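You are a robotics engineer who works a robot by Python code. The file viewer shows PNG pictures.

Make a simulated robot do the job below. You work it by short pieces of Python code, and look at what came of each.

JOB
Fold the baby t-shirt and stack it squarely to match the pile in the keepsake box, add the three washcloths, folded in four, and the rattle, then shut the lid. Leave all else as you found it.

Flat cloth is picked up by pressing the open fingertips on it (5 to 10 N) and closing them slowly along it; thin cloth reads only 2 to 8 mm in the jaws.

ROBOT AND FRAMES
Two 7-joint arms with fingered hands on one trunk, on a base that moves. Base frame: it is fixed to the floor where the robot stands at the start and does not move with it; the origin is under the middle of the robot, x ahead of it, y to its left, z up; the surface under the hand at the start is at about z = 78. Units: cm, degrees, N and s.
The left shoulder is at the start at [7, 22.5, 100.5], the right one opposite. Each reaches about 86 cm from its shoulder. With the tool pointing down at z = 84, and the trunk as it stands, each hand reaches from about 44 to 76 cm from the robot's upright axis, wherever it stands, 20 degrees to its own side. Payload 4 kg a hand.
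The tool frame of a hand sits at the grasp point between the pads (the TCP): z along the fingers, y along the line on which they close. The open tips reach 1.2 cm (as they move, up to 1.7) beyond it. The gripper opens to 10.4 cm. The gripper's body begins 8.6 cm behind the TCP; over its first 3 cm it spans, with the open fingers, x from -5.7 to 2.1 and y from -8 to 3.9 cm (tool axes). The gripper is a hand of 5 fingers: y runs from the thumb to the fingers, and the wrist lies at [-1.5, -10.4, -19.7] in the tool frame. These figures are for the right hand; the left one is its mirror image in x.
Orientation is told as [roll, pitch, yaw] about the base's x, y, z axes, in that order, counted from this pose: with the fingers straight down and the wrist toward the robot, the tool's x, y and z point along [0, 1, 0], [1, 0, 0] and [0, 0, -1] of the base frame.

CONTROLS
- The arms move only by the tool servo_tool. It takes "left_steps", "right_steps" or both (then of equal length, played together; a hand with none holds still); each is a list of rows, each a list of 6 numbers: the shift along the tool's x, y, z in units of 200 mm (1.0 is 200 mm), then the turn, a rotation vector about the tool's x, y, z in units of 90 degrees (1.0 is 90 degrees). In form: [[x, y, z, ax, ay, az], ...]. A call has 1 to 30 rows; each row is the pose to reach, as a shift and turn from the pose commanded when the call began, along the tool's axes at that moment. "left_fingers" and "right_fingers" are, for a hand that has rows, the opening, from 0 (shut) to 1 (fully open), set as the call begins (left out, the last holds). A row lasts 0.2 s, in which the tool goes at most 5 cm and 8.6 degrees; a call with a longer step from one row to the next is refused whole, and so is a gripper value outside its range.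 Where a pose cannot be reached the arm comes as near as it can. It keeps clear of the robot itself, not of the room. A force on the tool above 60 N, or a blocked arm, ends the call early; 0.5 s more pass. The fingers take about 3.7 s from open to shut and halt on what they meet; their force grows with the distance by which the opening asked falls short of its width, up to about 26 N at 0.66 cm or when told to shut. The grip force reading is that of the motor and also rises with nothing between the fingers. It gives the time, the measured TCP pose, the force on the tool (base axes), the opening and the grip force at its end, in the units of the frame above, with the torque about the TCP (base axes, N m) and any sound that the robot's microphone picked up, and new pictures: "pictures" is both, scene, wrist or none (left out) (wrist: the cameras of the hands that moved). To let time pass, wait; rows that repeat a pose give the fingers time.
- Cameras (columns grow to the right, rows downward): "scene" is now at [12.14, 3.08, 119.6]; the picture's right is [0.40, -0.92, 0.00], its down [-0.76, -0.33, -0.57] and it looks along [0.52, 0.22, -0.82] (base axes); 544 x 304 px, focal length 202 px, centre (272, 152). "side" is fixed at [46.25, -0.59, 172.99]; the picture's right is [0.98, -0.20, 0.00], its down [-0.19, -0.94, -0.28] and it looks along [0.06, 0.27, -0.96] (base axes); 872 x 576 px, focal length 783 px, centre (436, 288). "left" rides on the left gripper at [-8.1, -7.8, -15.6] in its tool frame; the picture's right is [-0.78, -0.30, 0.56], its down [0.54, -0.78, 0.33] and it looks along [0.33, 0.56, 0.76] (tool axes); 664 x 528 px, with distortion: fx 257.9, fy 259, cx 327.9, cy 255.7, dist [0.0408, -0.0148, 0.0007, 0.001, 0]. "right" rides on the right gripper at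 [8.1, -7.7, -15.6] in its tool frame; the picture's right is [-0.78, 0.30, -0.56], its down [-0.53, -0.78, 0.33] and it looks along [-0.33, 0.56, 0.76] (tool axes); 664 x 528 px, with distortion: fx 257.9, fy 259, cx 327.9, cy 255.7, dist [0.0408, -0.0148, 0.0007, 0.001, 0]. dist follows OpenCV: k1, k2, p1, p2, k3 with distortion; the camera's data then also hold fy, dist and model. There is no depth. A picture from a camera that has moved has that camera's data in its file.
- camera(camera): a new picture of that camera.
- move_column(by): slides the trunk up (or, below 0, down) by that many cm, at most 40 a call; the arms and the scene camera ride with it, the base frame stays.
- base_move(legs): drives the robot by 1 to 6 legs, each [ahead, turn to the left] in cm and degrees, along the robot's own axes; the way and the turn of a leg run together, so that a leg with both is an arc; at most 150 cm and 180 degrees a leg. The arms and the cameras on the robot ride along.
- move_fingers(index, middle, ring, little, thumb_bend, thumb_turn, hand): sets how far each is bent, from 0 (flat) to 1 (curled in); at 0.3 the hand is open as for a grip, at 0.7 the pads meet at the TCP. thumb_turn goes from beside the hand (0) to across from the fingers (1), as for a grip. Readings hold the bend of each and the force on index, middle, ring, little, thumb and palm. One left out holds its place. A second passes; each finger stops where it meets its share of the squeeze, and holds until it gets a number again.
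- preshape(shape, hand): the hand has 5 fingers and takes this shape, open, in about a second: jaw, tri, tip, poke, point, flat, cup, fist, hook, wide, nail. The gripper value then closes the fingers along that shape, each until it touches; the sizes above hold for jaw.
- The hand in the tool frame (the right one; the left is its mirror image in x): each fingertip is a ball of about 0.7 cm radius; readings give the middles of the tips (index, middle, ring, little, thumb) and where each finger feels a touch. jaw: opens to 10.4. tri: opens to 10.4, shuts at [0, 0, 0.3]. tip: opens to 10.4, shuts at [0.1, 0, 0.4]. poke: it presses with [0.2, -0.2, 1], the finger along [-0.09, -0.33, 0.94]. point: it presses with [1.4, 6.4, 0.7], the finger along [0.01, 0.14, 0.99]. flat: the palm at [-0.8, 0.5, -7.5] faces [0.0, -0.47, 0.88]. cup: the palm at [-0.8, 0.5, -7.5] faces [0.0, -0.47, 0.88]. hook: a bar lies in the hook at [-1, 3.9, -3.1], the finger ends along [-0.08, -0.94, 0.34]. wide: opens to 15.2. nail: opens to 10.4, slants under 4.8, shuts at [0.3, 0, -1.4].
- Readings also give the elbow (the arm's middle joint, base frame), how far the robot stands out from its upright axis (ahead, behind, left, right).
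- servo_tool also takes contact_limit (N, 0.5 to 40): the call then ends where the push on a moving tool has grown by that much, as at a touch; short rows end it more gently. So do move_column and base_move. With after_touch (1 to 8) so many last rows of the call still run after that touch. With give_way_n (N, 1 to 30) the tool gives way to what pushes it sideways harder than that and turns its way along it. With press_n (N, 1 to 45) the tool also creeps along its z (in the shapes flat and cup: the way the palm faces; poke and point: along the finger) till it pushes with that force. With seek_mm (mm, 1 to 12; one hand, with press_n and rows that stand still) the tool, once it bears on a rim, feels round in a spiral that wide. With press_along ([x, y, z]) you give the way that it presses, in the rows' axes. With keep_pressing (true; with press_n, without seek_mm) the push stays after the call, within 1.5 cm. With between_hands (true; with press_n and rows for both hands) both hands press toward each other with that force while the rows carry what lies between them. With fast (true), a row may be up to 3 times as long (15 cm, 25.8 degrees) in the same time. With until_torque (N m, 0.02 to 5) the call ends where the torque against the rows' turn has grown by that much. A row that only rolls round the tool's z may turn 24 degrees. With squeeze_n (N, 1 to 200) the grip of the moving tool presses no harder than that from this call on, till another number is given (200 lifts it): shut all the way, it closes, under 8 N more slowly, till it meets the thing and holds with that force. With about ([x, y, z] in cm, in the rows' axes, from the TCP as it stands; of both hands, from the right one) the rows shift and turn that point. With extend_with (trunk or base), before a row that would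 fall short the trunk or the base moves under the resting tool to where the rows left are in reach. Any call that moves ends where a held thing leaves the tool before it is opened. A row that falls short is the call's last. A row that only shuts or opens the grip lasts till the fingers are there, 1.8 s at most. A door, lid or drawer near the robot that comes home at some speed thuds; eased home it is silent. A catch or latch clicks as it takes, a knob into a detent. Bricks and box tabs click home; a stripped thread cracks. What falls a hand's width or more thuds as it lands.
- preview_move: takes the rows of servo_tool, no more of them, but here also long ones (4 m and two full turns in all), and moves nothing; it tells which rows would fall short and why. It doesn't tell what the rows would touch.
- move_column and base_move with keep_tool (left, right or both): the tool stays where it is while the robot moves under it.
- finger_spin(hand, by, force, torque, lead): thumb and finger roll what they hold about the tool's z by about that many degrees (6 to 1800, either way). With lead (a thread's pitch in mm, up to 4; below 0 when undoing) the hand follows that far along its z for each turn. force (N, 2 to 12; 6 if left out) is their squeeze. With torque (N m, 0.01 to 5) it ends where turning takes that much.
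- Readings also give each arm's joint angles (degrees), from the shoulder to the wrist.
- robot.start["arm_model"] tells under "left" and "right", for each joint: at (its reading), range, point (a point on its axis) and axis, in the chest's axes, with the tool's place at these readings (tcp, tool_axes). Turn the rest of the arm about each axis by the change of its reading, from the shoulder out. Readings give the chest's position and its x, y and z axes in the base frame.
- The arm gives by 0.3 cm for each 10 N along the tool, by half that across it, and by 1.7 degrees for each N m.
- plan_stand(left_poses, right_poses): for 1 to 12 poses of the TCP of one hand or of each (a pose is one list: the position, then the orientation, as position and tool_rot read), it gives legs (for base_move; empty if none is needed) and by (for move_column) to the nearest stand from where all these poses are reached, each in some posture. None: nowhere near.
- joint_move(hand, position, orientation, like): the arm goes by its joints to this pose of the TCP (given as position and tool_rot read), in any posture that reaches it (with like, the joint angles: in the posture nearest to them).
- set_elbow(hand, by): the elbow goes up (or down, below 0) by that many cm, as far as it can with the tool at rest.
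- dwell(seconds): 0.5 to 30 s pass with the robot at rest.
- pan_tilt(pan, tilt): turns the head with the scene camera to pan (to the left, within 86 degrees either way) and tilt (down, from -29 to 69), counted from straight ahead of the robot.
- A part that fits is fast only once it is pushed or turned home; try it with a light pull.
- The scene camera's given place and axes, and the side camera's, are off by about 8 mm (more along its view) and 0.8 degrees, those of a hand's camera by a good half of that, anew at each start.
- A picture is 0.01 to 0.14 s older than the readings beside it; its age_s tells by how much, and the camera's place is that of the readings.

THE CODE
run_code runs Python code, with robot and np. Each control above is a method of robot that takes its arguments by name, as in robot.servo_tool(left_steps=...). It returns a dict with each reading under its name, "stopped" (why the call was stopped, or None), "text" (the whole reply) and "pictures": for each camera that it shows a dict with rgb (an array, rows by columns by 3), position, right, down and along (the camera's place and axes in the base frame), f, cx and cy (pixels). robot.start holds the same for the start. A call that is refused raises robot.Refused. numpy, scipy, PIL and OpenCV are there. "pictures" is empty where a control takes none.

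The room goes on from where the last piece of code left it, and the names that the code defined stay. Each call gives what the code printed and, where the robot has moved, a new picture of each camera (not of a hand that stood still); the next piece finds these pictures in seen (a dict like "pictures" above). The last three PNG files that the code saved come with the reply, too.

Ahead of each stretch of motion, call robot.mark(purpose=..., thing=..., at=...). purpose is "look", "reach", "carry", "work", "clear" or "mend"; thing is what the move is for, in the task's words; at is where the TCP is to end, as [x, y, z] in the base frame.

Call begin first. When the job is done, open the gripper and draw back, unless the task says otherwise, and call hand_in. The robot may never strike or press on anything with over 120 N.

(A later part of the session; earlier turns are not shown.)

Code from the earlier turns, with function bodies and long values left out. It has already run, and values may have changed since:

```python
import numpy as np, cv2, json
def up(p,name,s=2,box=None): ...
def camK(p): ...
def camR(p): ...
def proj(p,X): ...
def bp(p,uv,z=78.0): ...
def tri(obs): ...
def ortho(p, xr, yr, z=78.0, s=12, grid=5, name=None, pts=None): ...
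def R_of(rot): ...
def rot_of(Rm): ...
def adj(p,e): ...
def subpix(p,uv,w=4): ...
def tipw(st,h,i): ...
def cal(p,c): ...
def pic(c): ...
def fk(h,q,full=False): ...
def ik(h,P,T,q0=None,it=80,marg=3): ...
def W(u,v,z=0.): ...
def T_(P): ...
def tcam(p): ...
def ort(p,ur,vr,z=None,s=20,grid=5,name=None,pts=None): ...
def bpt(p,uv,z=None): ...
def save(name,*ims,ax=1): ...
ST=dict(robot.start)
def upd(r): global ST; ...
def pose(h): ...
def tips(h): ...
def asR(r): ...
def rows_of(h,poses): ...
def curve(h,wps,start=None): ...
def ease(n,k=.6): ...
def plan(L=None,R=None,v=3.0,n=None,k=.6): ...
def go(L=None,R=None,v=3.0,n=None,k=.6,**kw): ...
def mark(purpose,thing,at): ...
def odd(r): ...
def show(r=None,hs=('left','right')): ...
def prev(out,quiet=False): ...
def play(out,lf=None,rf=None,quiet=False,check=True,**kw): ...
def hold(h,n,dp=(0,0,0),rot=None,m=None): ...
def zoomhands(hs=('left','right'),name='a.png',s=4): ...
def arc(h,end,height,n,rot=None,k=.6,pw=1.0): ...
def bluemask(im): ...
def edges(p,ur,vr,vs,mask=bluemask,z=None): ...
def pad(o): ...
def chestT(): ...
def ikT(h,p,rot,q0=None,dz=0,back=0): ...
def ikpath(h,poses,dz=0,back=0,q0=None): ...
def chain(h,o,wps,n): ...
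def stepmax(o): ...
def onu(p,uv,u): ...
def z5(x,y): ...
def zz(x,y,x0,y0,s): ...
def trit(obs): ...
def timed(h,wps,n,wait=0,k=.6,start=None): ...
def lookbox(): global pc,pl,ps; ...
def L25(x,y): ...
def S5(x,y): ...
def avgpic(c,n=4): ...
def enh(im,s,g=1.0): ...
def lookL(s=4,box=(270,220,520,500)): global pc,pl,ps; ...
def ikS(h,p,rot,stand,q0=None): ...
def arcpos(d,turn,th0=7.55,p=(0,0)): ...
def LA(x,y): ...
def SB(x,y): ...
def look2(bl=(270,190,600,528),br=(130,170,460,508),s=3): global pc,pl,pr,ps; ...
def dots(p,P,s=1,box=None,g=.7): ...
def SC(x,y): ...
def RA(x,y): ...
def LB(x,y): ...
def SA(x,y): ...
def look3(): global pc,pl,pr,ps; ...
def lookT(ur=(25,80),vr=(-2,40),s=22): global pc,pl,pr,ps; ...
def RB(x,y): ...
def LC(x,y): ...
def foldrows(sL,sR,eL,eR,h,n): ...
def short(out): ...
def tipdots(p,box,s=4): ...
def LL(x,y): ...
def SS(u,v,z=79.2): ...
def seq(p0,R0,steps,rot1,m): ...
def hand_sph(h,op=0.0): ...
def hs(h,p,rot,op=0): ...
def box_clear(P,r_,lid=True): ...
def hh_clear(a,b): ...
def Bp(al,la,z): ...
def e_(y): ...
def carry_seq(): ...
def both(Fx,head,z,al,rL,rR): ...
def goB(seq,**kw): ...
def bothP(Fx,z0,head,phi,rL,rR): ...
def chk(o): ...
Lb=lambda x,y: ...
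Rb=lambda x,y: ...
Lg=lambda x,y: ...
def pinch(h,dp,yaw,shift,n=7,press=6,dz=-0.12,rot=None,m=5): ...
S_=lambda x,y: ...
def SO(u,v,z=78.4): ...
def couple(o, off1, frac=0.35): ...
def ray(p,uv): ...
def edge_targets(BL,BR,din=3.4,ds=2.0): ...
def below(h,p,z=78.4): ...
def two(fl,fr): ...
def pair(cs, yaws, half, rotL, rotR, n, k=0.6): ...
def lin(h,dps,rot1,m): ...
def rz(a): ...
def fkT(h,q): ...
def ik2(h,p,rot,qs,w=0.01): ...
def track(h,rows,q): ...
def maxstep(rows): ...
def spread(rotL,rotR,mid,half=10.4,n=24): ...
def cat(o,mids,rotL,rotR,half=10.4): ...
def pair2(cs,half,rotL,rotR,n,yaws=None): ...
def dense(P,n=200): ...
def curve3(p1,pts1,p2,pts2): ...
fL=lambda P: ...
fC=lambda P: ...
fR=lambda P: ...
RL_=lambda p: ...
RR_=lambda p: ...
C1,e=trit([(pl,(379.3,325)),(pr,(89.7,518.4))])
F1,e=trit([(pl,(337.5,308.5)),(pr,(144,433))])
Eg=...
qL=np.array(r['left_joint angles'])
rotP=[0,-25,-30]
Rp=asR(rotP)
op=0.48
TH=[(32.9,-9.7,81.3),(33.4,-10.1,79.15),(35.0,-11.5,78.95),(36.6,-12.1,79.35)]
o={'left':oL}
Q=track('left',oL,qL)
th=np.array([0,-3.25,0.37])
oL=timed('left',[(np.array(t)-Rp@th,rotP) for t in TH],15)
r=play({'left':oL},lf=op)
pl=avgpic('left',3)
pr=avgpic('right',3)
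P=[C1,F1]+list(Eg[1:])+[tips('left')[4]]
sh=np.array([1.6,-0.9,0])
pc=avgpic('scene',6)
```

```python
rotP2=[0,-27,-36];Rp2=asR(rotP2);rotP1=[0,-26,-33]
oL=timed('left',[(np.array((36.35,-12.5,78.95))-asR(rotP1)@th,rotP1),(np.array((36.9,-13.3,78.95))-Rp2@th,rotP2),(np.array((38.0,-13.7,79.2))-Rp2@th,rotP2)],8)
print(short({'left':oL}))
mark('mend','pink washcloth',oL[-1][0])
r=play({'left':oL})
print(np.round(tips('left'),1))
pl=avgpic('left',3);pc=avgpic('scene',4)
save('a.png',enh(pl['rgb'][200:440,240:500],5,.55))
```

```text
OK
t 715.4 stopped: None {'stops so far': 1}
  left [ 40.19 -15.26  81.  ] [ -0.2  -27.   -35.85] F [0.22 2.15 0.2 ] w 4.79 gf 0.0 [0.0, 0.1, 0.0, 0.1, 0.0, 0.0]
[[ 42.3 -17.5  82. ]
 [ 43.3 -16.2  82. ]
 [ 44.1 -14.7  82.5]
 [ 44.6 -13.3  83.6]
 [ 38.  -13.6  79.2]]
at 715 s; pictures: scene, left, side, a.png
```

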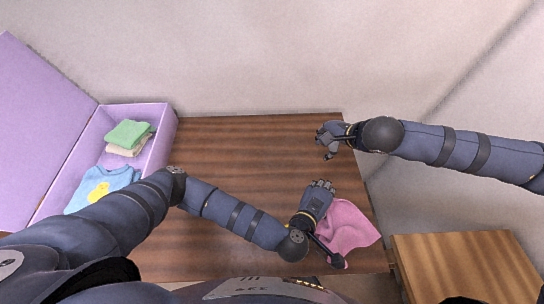

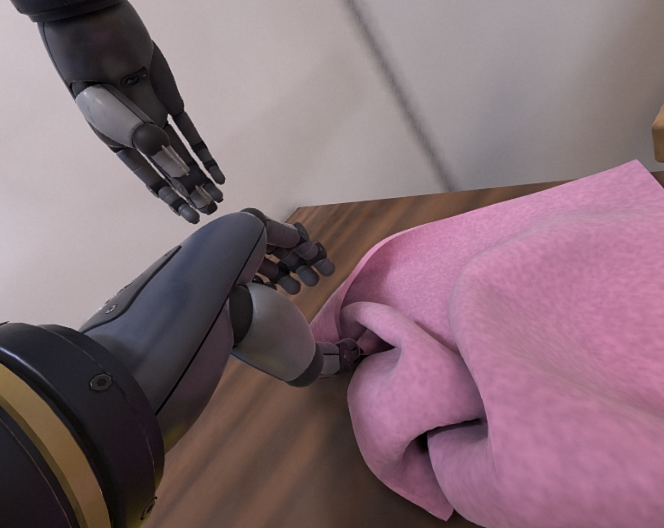

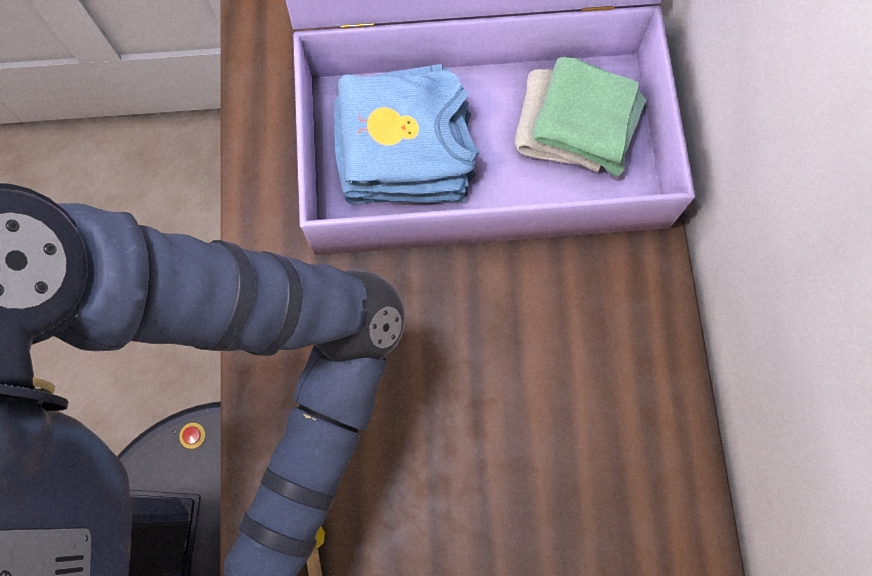

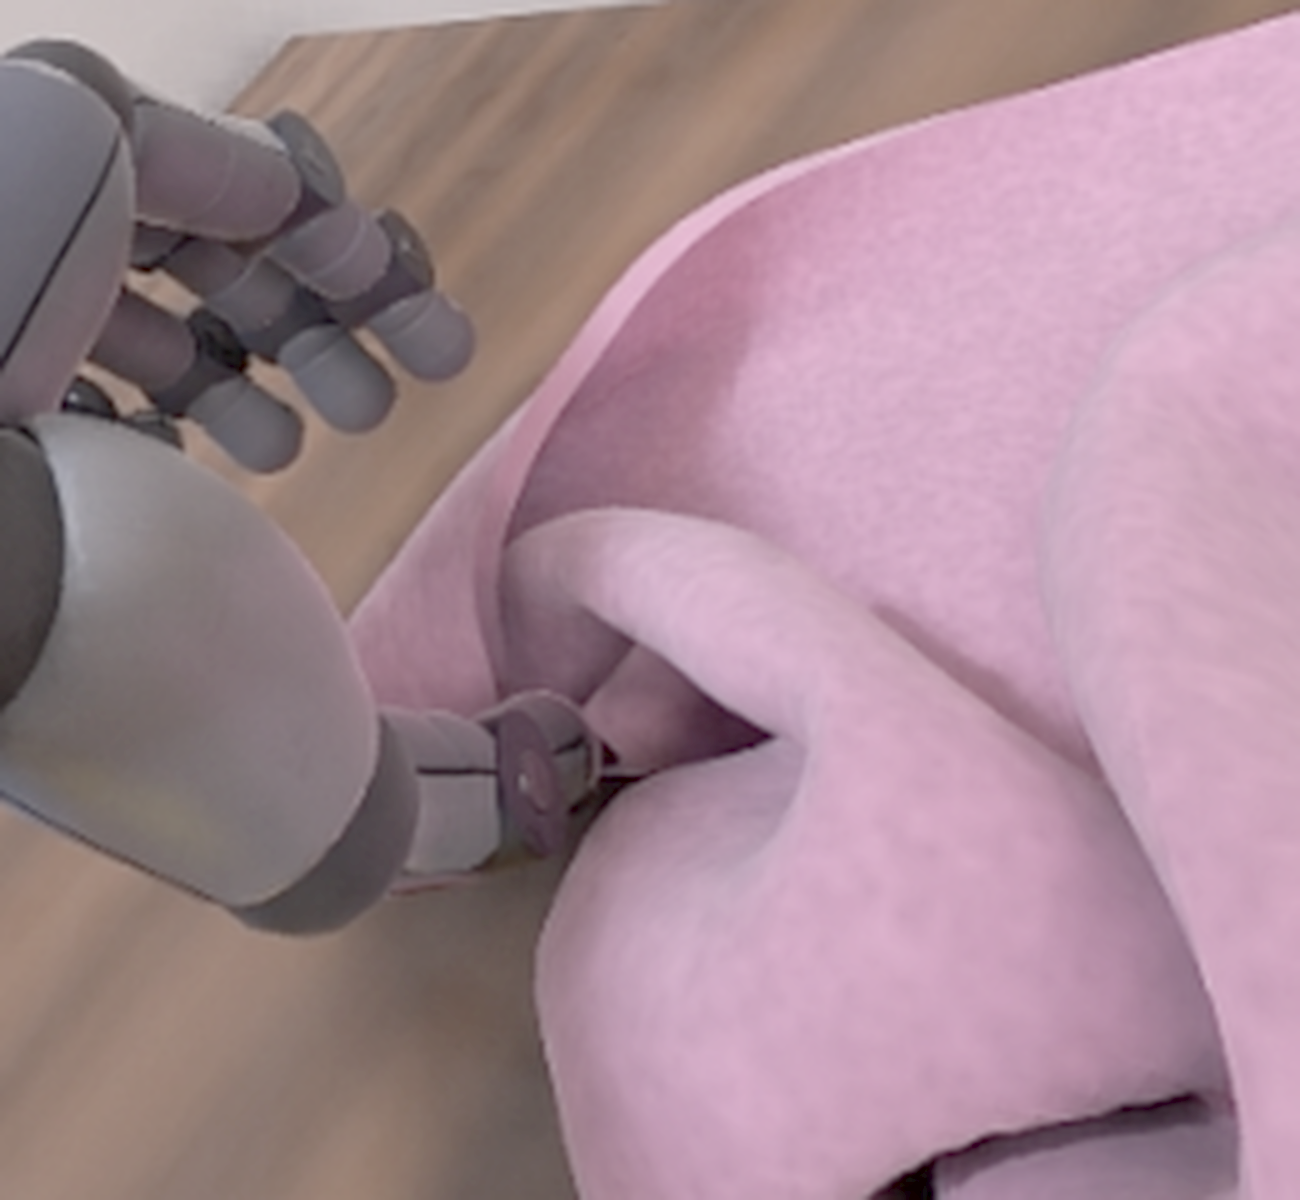

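```python
oL=timed('left',[(np.array((38.8,-13.7,79.7))-Rp2@th,rotP2),(np.array((39.3,-13.1,80.9))-Rp2@th,rotP2)],6)
mark('mend','pink washcloth',oL[-1][0])
r=play({'left':oL})
print(np.round(tips('left'),1))
pl=avgpic('left',3);pc=avgpic('scene',4);pr=avgpic('right',2)
save('a.png',enh(pl['rgb'][200:440,240:500],5,.55))
```

```text
t 717.0 stopped: None {'stops so far': 1}
  left [ 41.48 -14.7   82.7 ] [ -0.2  -27.   -35.85] F [0.23 1.34 0.4 ] w 4.79 gf 0.0 [0.0, 0.0, 0.0, 0.1, 0.0, 0.0]
[[ 43.6 -16.9  83.7]
 [ 44.5 -15.7  83.7]
 [ 45.4 -14.1  84.2]
 [ 45.9 -12.7  85.3]
 [ 39.3 -13.   80.9]]
at 717 s; pictures: scene, left, side, a.png
```

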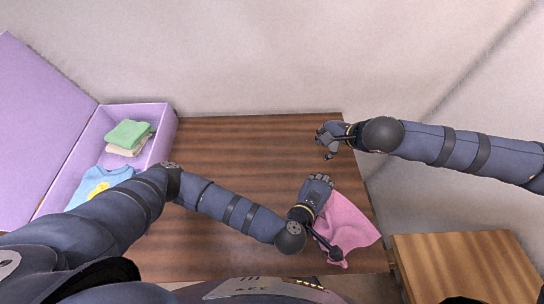

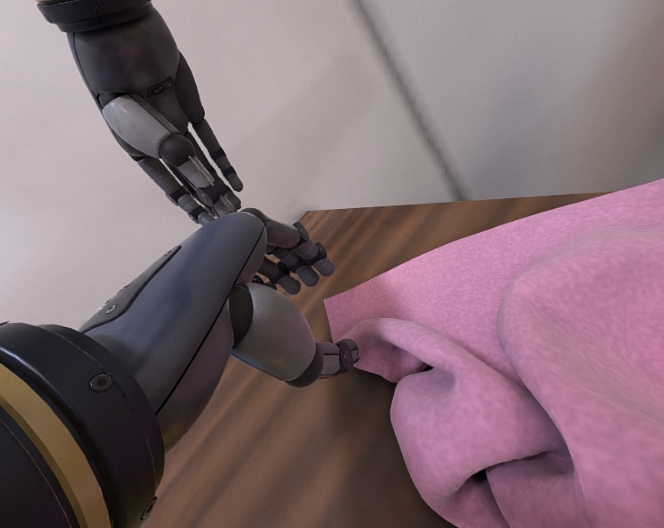

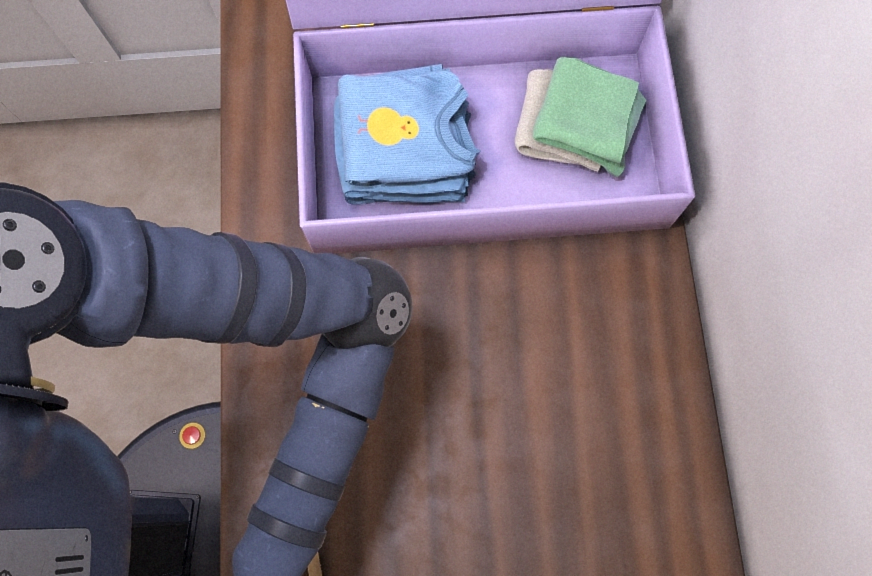

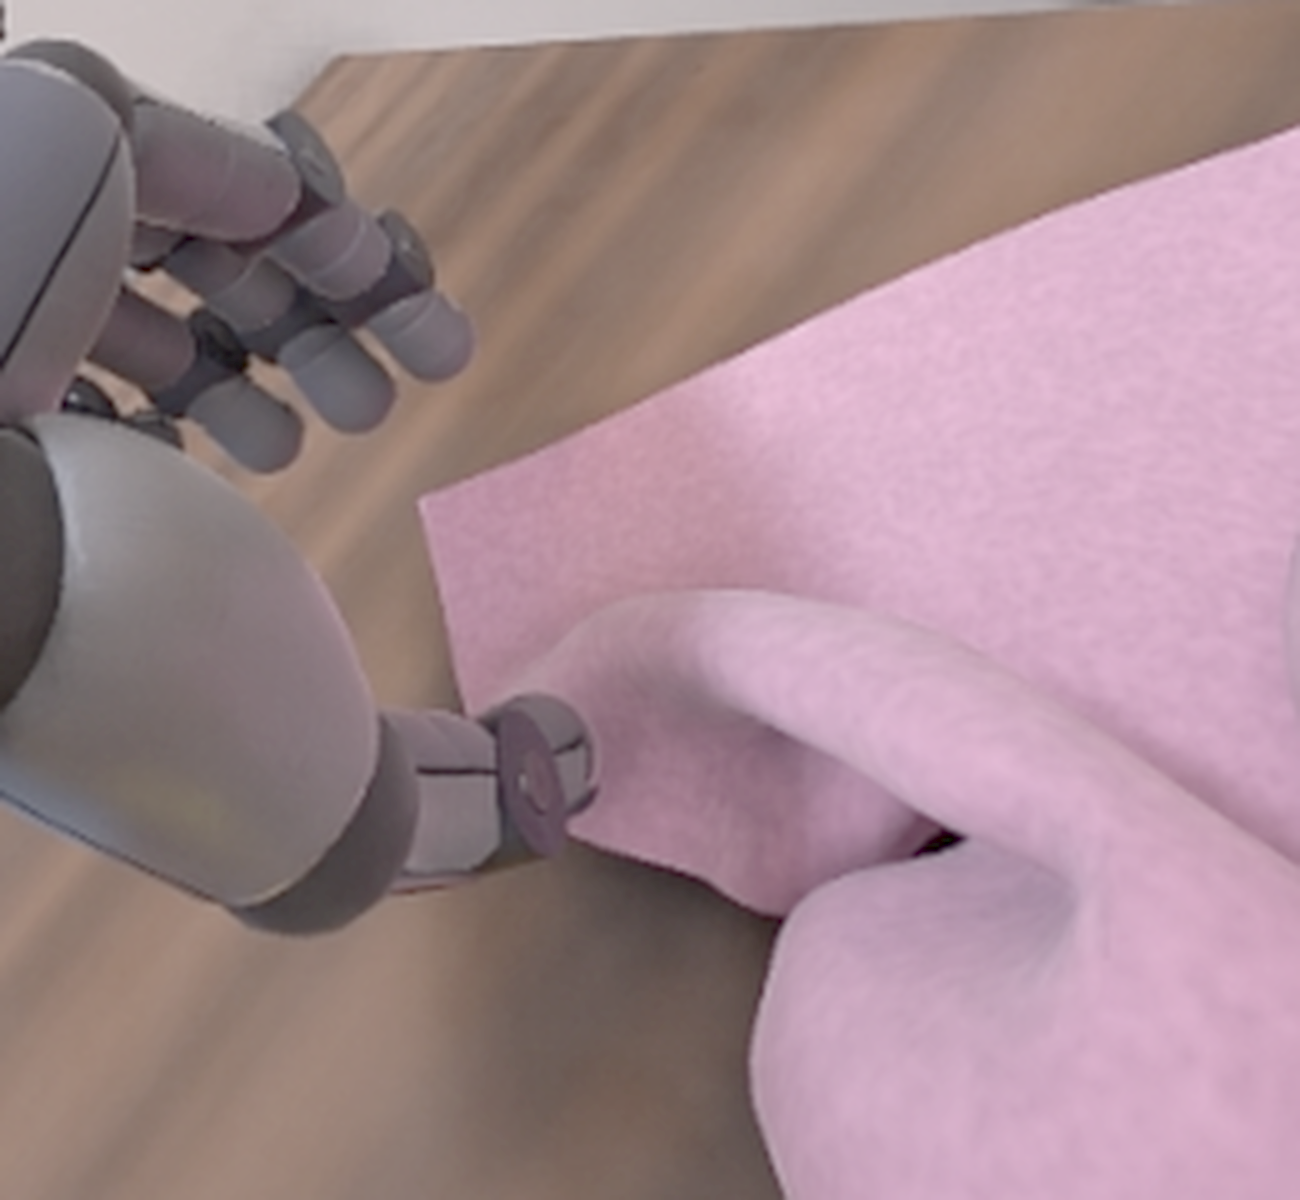

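```python
for uv in [(324,299.5),(333,341),(354,366),(394,383),(420,257),(500,225),(664,178)]: print(uv,np.round(bpt(pl,uv,78.4),1),np.round(bpt(pl,uv,79.4),1))
ort(pl,(28,52),(-32,-4),z=78.4,s=36,name='a.png')
qL=np.array(r['left_joint angles'])
for yaw in [-95,-115,-135]:
    oL=timed('left',[((44,-12,86),[0,-12,(yaw-36)/2]),((44.5,-13.5,80),[0,-7,yaw])],20);Q=track('left',oL,qL)
    print(yaw,short({'left':oL})[:100],np.round(Q[-1]),np.round(fkT('left',Q[-1])[2]));chk({'left':oL,'right':hold('right',20)})
```

```text
(324, 299.5) [ 49.5 -15.4  78.4] [ 47.8 -15.2  79.4]
(333, 341) [ 44.1 -12.8  78.4] [ 42.8 -12.8  79.4]
(354, 366) [ 40.4 -12.4  78.4] [ 39.4 -12.4  79.4]
(394, 383) [ 36.9 -13.3  78.4] [ 36.1 -13.3  79.4]
(420, 257) [ 41.5 -22.8  78.4] [ 40.4 -22.2  79.4]
(500, 225) [ 36.8 -26.8  78.4] [ 36.  -25.8  79.4]
(664, 178) [ 30.2 -30.4  78.4] [ 29.9 -29.2  79.4]
-95 OK [  87.    8. -133.   96.   32.   -6.   53.] [ 50.  22. 119.]
hh 0.4 box [np.float64(28.6), np.float64(23.0)]
-115 OK [  93.   -2. -143.   86.   22.   18.   59.] [ 49.  17. 123.]
hh 0.0 box [np.float64(24.5), np.float64(23.0)]
-135 OK [  92.   -7. -145.   74.    8.   38.   61.] [ 48.  14. 122.]
hh -0.7 box [np.float64(21.1), np.float64(23.0)]
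at 717 s; pictures: scene, side, a.png
```

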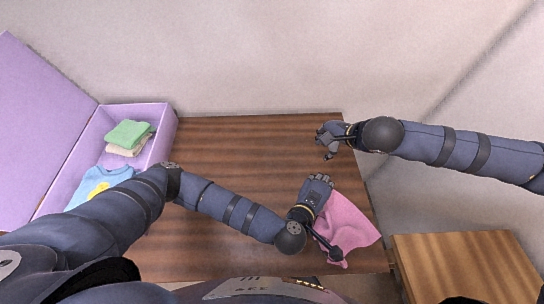

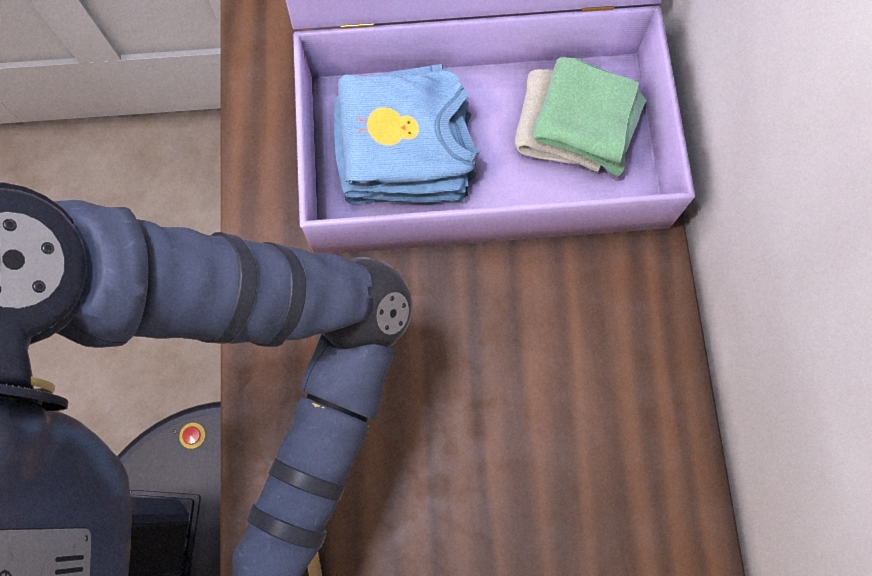

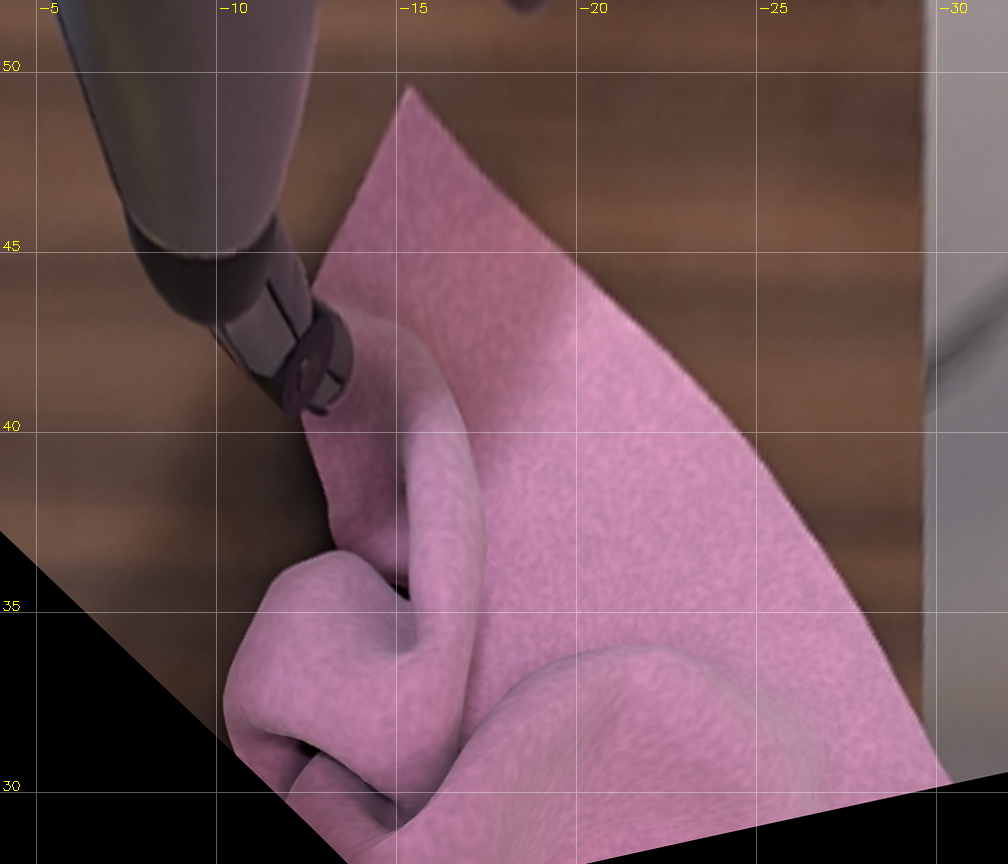

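```python
oR=timed('right',[((59,-20,92),[22,0,0])],7)
print(short({'right':oR}))
mark('clear','pink washcloth',(59,-20,92))
r=play({'right':oR},rf=0.25)
pl=avgpic('left',3);pr=avgpic('right',3)
save('a.png',enh(pr['rgb'][280:528,60:400],5,.6))
```

```text
OK
t 719.1 stopped: None {'stops so far': 1}
  right [ 58.98 -20.07  92.06] [21.8  -0.2  -0.15] F [-1.68  0.48 -1.8 ] w 2.75 gf 0.1 [0.0, 0.0, 0.0, 0.0, 0.0, 0.1]
at 719 s; pictures: scene, right, side, a.png
```

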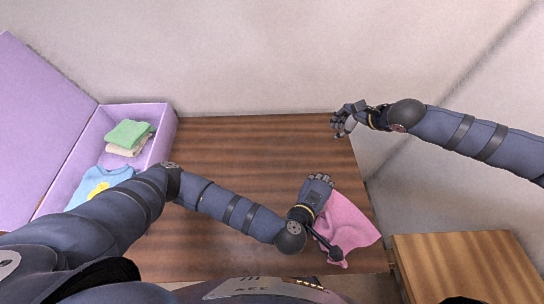

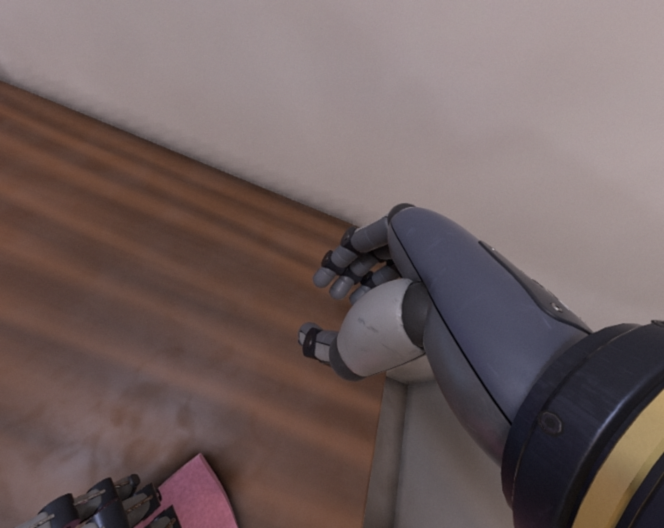

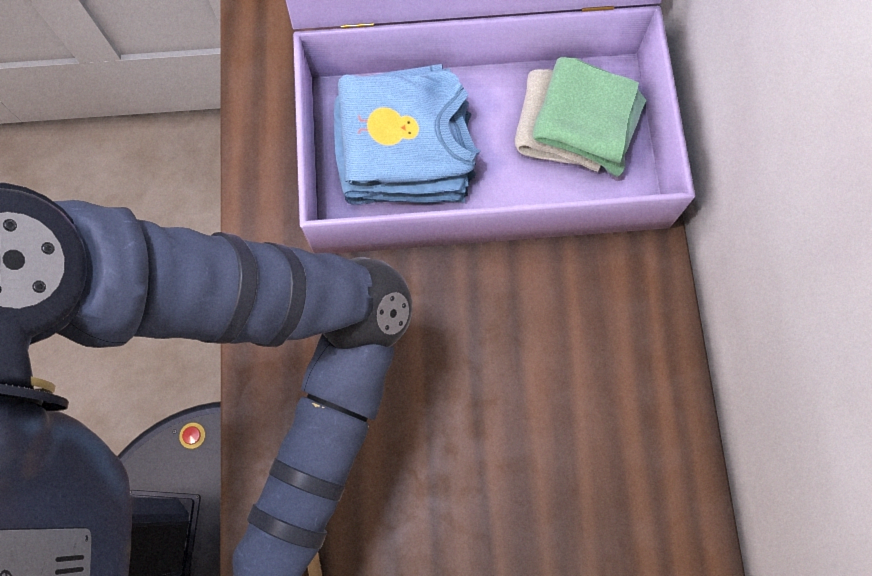

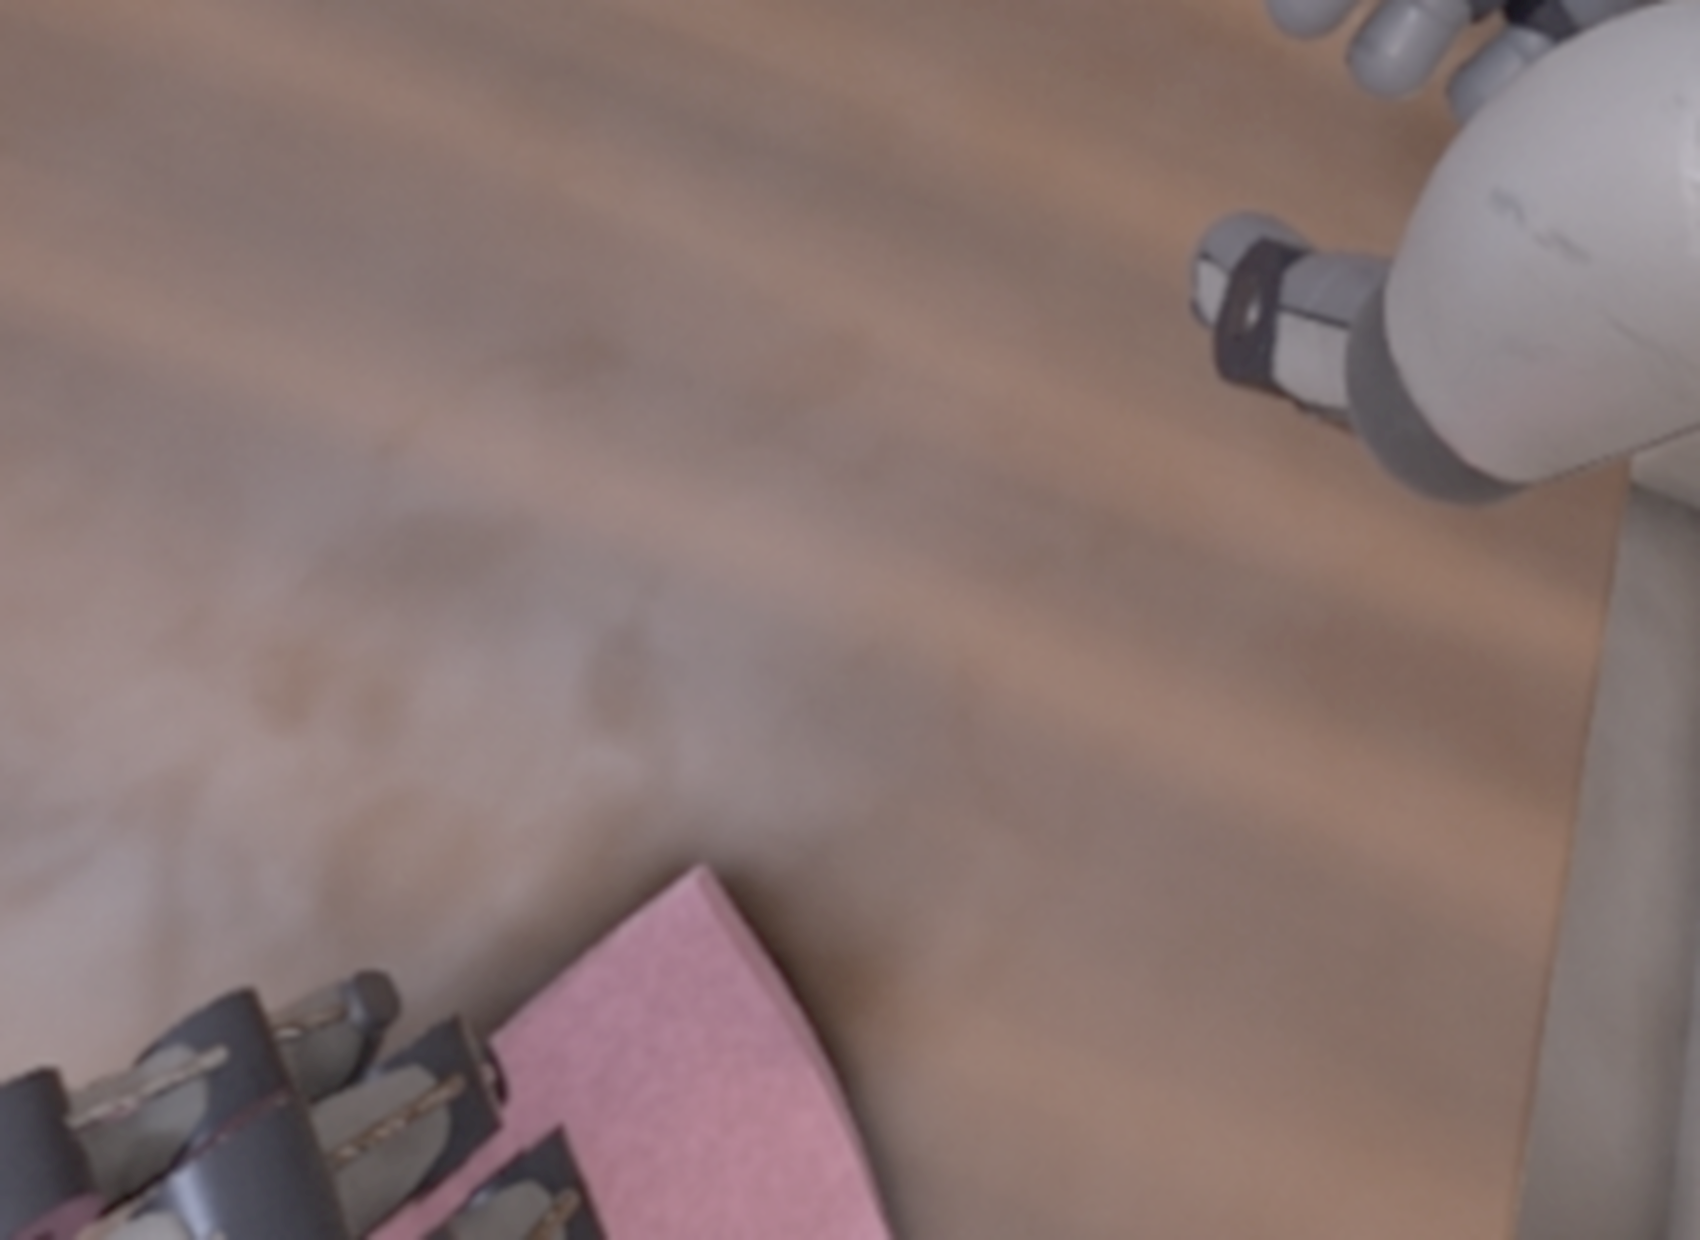

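```python
C1,e=trit([(pl,(324,299.5)),(pr,(60+698/5-.4,280+868/5-.4))]);print(C1,e)
fR=lambda P:np.array(P)/5+[59.6,279.6]
print(np.round(curve3(pr,fR([(740,945),(800,1045),(850,1150),(880,1230)]),pl,[(324,299.5),(360,285),(420,257),(500,225)]),1))
print(np.round(curve3(pr,fR([(640,915),(570,970),(500,1035)]),pl,[(324,299.5),(333,341)]),1))
```

```text
[ 47.74 -15.23  79.47] [[-0.0, 0.0], [0.0, 0.1]]
[[ 47.  -16.4  79.1]
 [ 46.  -18.   78.6]
 [ 45.  -19.4  78.4]
 [ 44.2 -20.3  78.3]]
[[ 46.9 -14.7  79.2]
 [ 45.9 -14.   78.8]
 [ 44.9 -13.4  78.8]]
at 719 s; pictures: none, as the robot has not moved
```

```python
qR=np.array(r['right_joint angles'])
rotS=[0,6,10];PS=np.array([46.65,-14.95,79.5])
oL=timed('left',[((44.5,-14.6,84),[0,-8,-10]),(PS+[0.2,0,2.6],[0,5,8]),(PS+[0,0,0.3],rotS)],13)
Q=track('left',oL,qL);print(short({'left':oL})[:150],maxstep(oL),np.round(Q[-1]),np.round(fkT('left',Q[-1])[2]),np.round(fkT('left',Q[-1])[3]));chk({'left':oL,'right':hold('right',13)})
o2=timed('left',[((47,-12,90),[0,12,8]),((53,0,104),[5,12,10]),((59,12,112.4),[10,12,12])],20,start=(PS,[0,12,10]))
Q2=track('left',o2,Q[-1]);print(short({'left':oL[::3]+o2})[:150],np.round(Q2[-1]),np.round(fkT('left',Q2[-1])[2]))
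for tgt in [[((54,-6,95),[50,-3,-20]),((58.9,9.6,106.2),[64,0,-14]),((56.5,4,93.4),[64,0,-14])],[((54,-12,95),[50,-3,-20]),((58.9,3.6,106.2),[64,0,-20]),((56.5,-2,93.4),[64,0,-20])]]:
    oR=timed('right',tgt,24);Q3=track('right',oR,qR);print(short({'right':oR})[:150]);print(np.round(Q3[::4]),np.round(Q3[-1]))
```

```text
OK (np.float64(5.830267251704306), np.float64(1.5649700202490604)) [  38.   -5.  -77.   87.    5. -102.   93.] [36. 16. 97.] [ 38. -15. 101.]
hh 6.6 box [np.float64(28.2), np.float64(17.0)]
OK [  92.   36.  -72.  108.   70. -115.   78.] [ 47.  38. 124.]
OK
[[ 70.  55. -89. 110.  51. -41.  69.]
 [ 59.  55. -82. 119.  31. -43.  93.]
 [ 43.  46. -73. 126.   7. -52. 117.]
 [ 50.  28. -71. 121.  11. -58. 119.]
 [ 53.  20. -69. 114.  14. -55. 120.]
 [ 44.  25. -70. 113.   6. -46. 121.]] [ 37.  30. -70. 111.  -0. -37. 122.]
OK
[[ 70.  56. -89. 110.  52. -40.  68.]
 [ 60.  60. -82. 118.  35. -38.  89.]
 [ 43.  56. -71. 126.  11. -42. 116.]
 [ 48.  38. -68. 125.  12. -55. 120.]
 [ 51.  28. -66. 120.  12. -57. 123.]
 [ 42.  33. -68. 119.   3. -47. 125.]] [ 34.  38. -67. 116.  -4. -38. 128.]
at 719 s; pictures: scene, side
```

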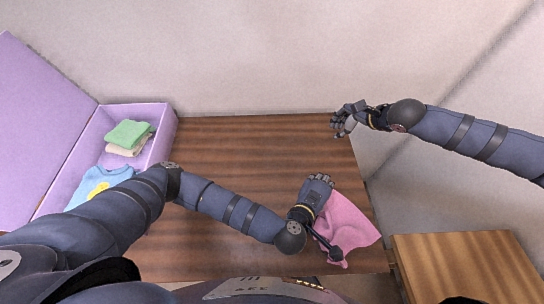

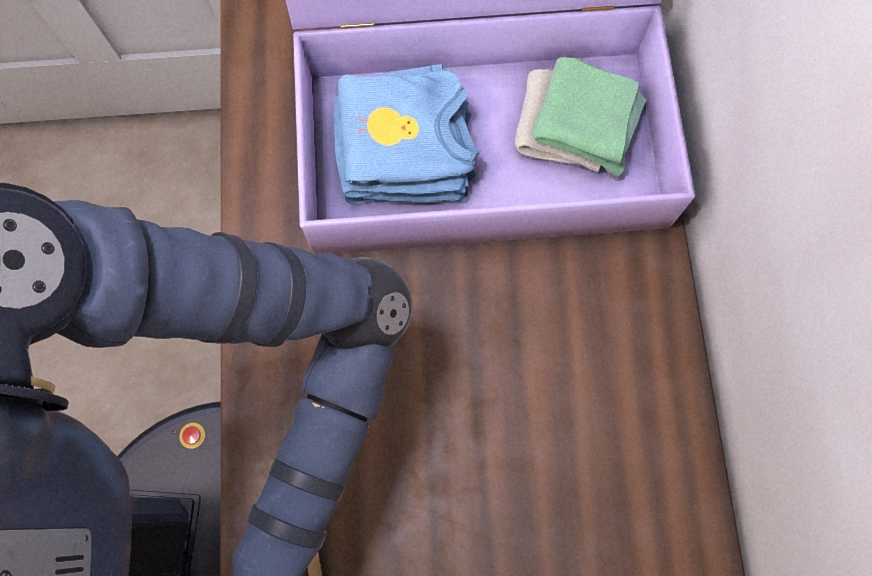

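```python
oL=timed('left',[((42.8,-14.6,84.3),[0,-16,-22]),((46.3,-14.8,83.3),[0,1,2]),(PS+[0.15,0,1.8],[0,6,9]),(PS+[0,0,0.3],rotS)],13)
print(maxstep(oL))
mark('reach','pink washcloth',PS)
r=play({'left':oL},lf=0.25,quiet=True)
r=play({'left':hold('left',4)},press_n=5)
print(np.round(tips('left'),1))
pl=avgpic('left',3);pr=avgpic('right',2)
save('a.png',enh(pl['rgb'][220:420,250:450],6,.55))
```

```text
(np.float64(5.832894100794964), np.float64(1.370111817860754))
t 723.4 stopped: None {'stops so far': 1}
  left [ 46.62 -14.92  79.27] [ 0.2   6.1  10.15] F [1.37 2.6  1.  ] w 2.74 gf 0.0 [0.1, 0.0, 0.1, 0.1, 0.0, 0.0]
[[ 48.6 -15.2  78.7]
 [ 48.3 -13.5  78.7]
 [ 48.2 -11.8  79. ]
 [ 48.2 -10.3  80.2]
 [ 44.5 -15.3  79.1]]
at 723 s; pictures: scene, left, side, a.png
```

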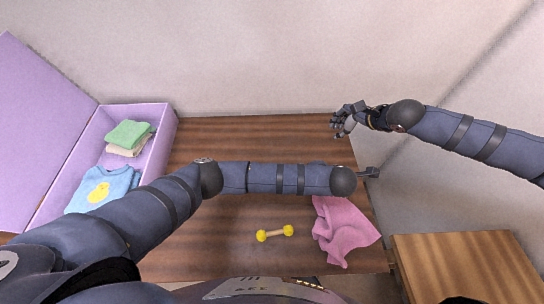

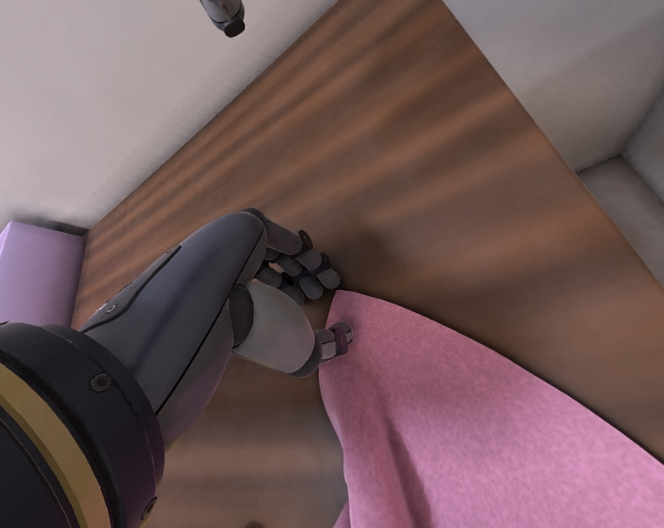

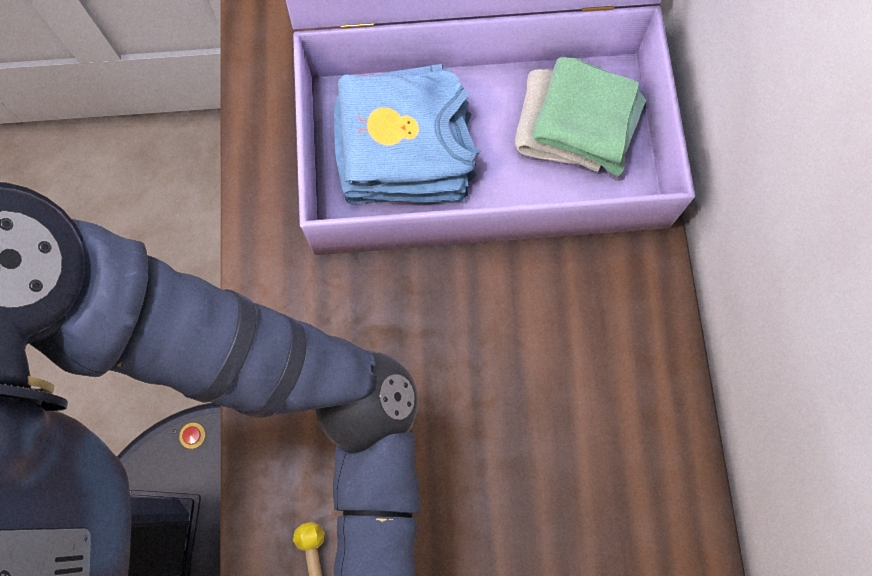

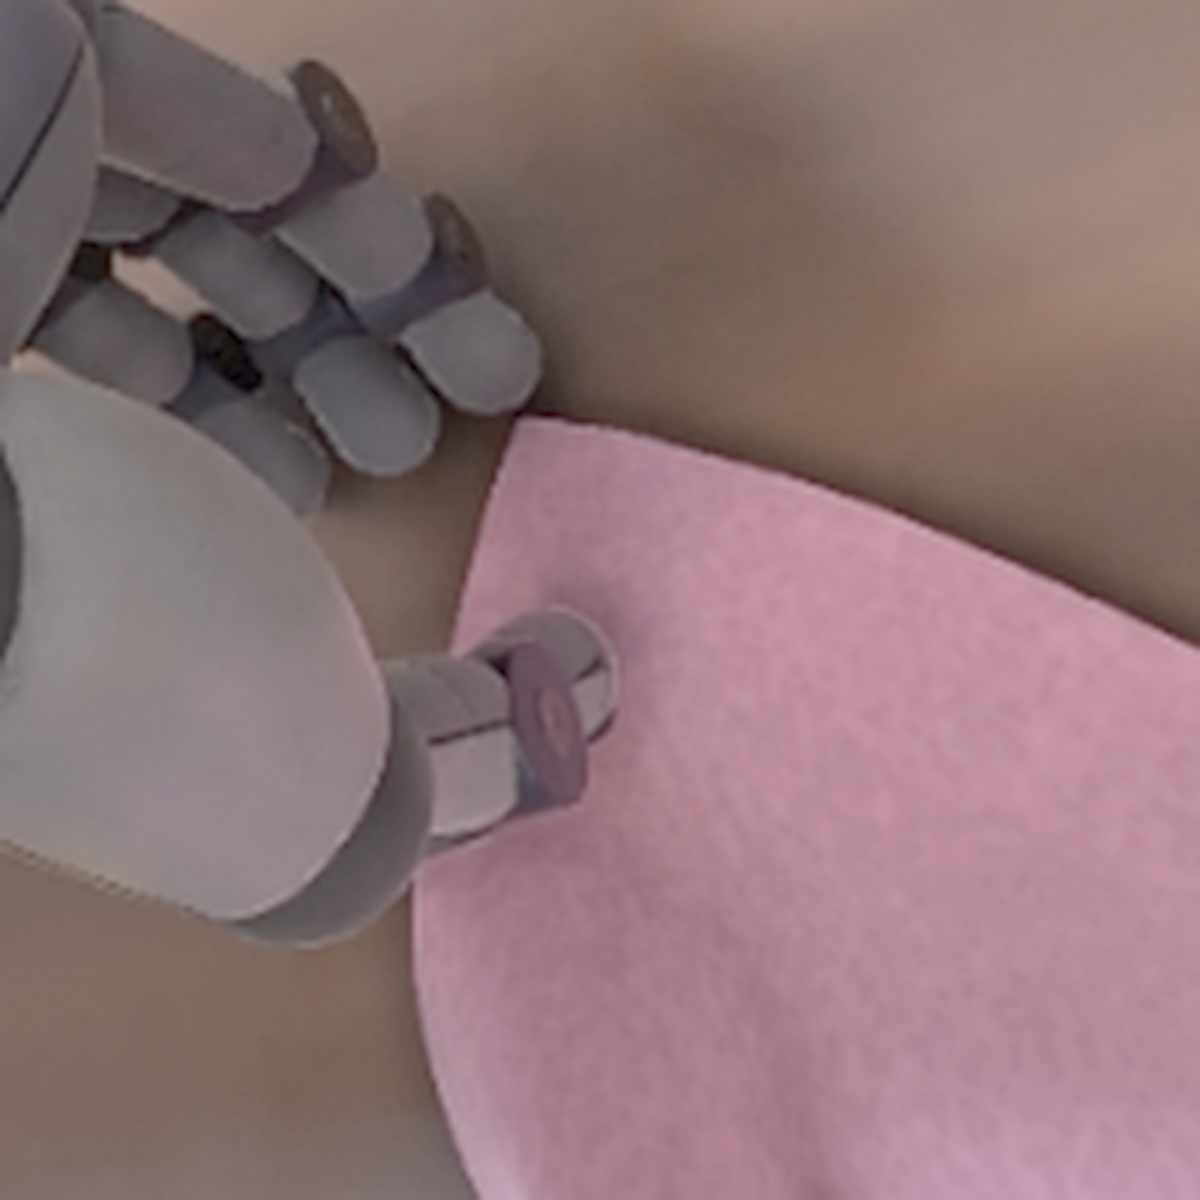

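```python
print(np.round(np.array(proj(tcam(pl),C1)).ravel()[:2],1),[np.round(bpt(pl,(336.3,289.3),z),2) for z in (78.4,79,79.5)])
save('a.png',enh(pr['rgb'][330:528,60:360],5,.6))
print(r['text'][:900])
```

```text
[328.2 287.1] [array([ 47.71, -15.3 ,  78.4 ]), array([ 47.51, -15.6 ,  79.  ]), array([ 47.35, -15.86,  79.5 ])]
t: 723.4
left_position: [44.25, -20.92, 79.27]
left_tool_rot: [0.2, 6.1, 2.6]
left_wrist_force: [1.7, 2.4, 1.0]
left_mean force: [1.72, 1.78, 0.76]
left_wrist_torque: [-0.46, 0.21, 0.09]
left_grip_width: 2.74
left_finger_force: 0.0
left_shape: jaw
left_bend: [0.6, 0.6, 0.6, 0.6, 0.59, 1.0]
left_finger forces: [0.1, 0.0, 0.1, 0.1, 0.0, 0.0]
left_fingertips: [[-0.63, 1.94, 0.37], [1.12, 2.0, 0.36], [2.78, 2.15, 0.02], [4.27, 2.22, -1.11], [0.03, -2.13, 0.36]]
left_joint angles: [46.9, -3.6, -87.2, 86.2, 16.7, -100.0, 102.7]
left_elbow: [41.7, 10.7, 100.3]
right_position: [55.84, -27.56, 92.04]
right_tool_rot: [21.8, -0.2, -7.7]
right_wrist_force: [-1.4, 1.4, -0.2]
right_mean force: [-1.42, 1.41, -0.24]
right_wrist_torque: [-0.19, -0.19, -0.22]
right_grip_width: 2.75
right_finger_force: 0.1
right_shape: jaw
right_bend: [0.6, 0.61, 0.6, 0.6, 0.6, 1.0]
right_finger forces: [0.0, 0.1, 0.0, 0.0
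at 723 s; pictures: a.png
```

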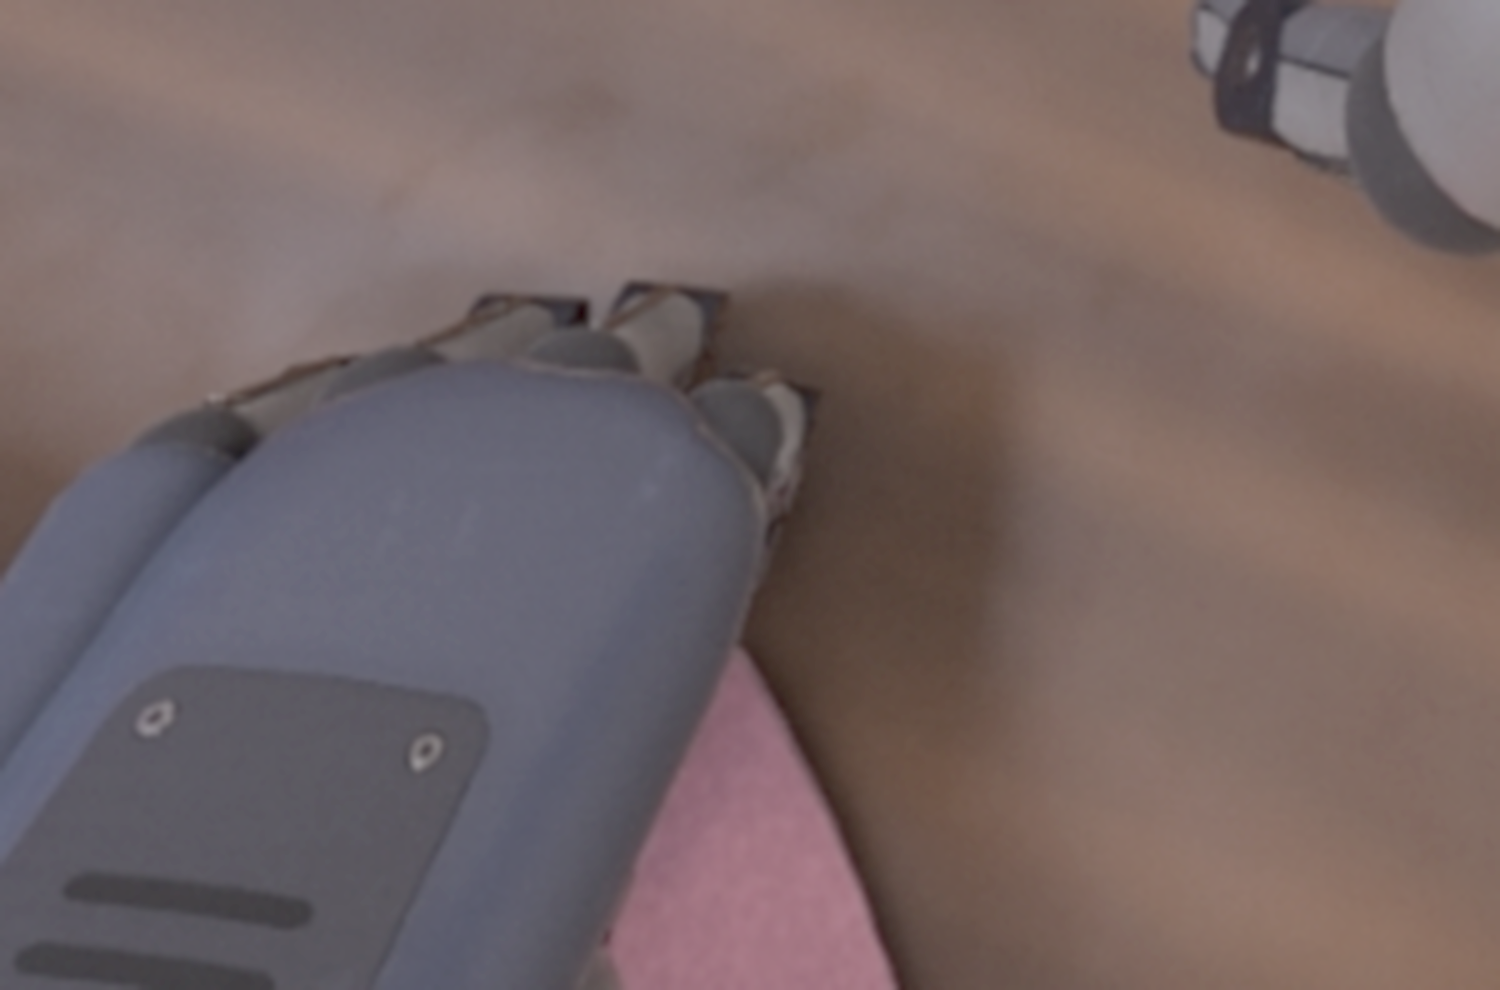

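```python
p0,R0=pose('left');it=np.array([0.2,1.97,0.37]);F0=p0+R0@it
rows=[(F0+[0.06*i,0,0]-asR([0,6+4.5*i,10])@it,asR([0,6+4.5*i,10])) for i in (1,2,3)]
mark('reach','pink washcloth',rows[-1][0])
r=play({'left':rows})
print(np.round(tips('left'),1))
pl=avgpic('left',3)
save('a.png',dots(pl,[C1,(47.75,-15.25,78.4)],6,(250,220,450,420)))
```

```text
t 724.4 stopped: None {'stops so far': 1}
  left [ 46.95 -14.96  79.71] [-0.4  19.5   9.65] F [ 0.13  2.04 -0.2 ] w 2.74 gf 0.1 [0.1, 0.0, 0.0, 0.1, 0.0, 0.1]
[[ 48.7 -15.3  78.7]
 [ 48.5 -13.6  78.7]
 [ 48.5 -11.9  79. ]
 [ 48.7 -10.3  80. ]
 [ 44.9 -15.3  80.1]]
at 724 s; pictures: scene, left, side, a.png
```

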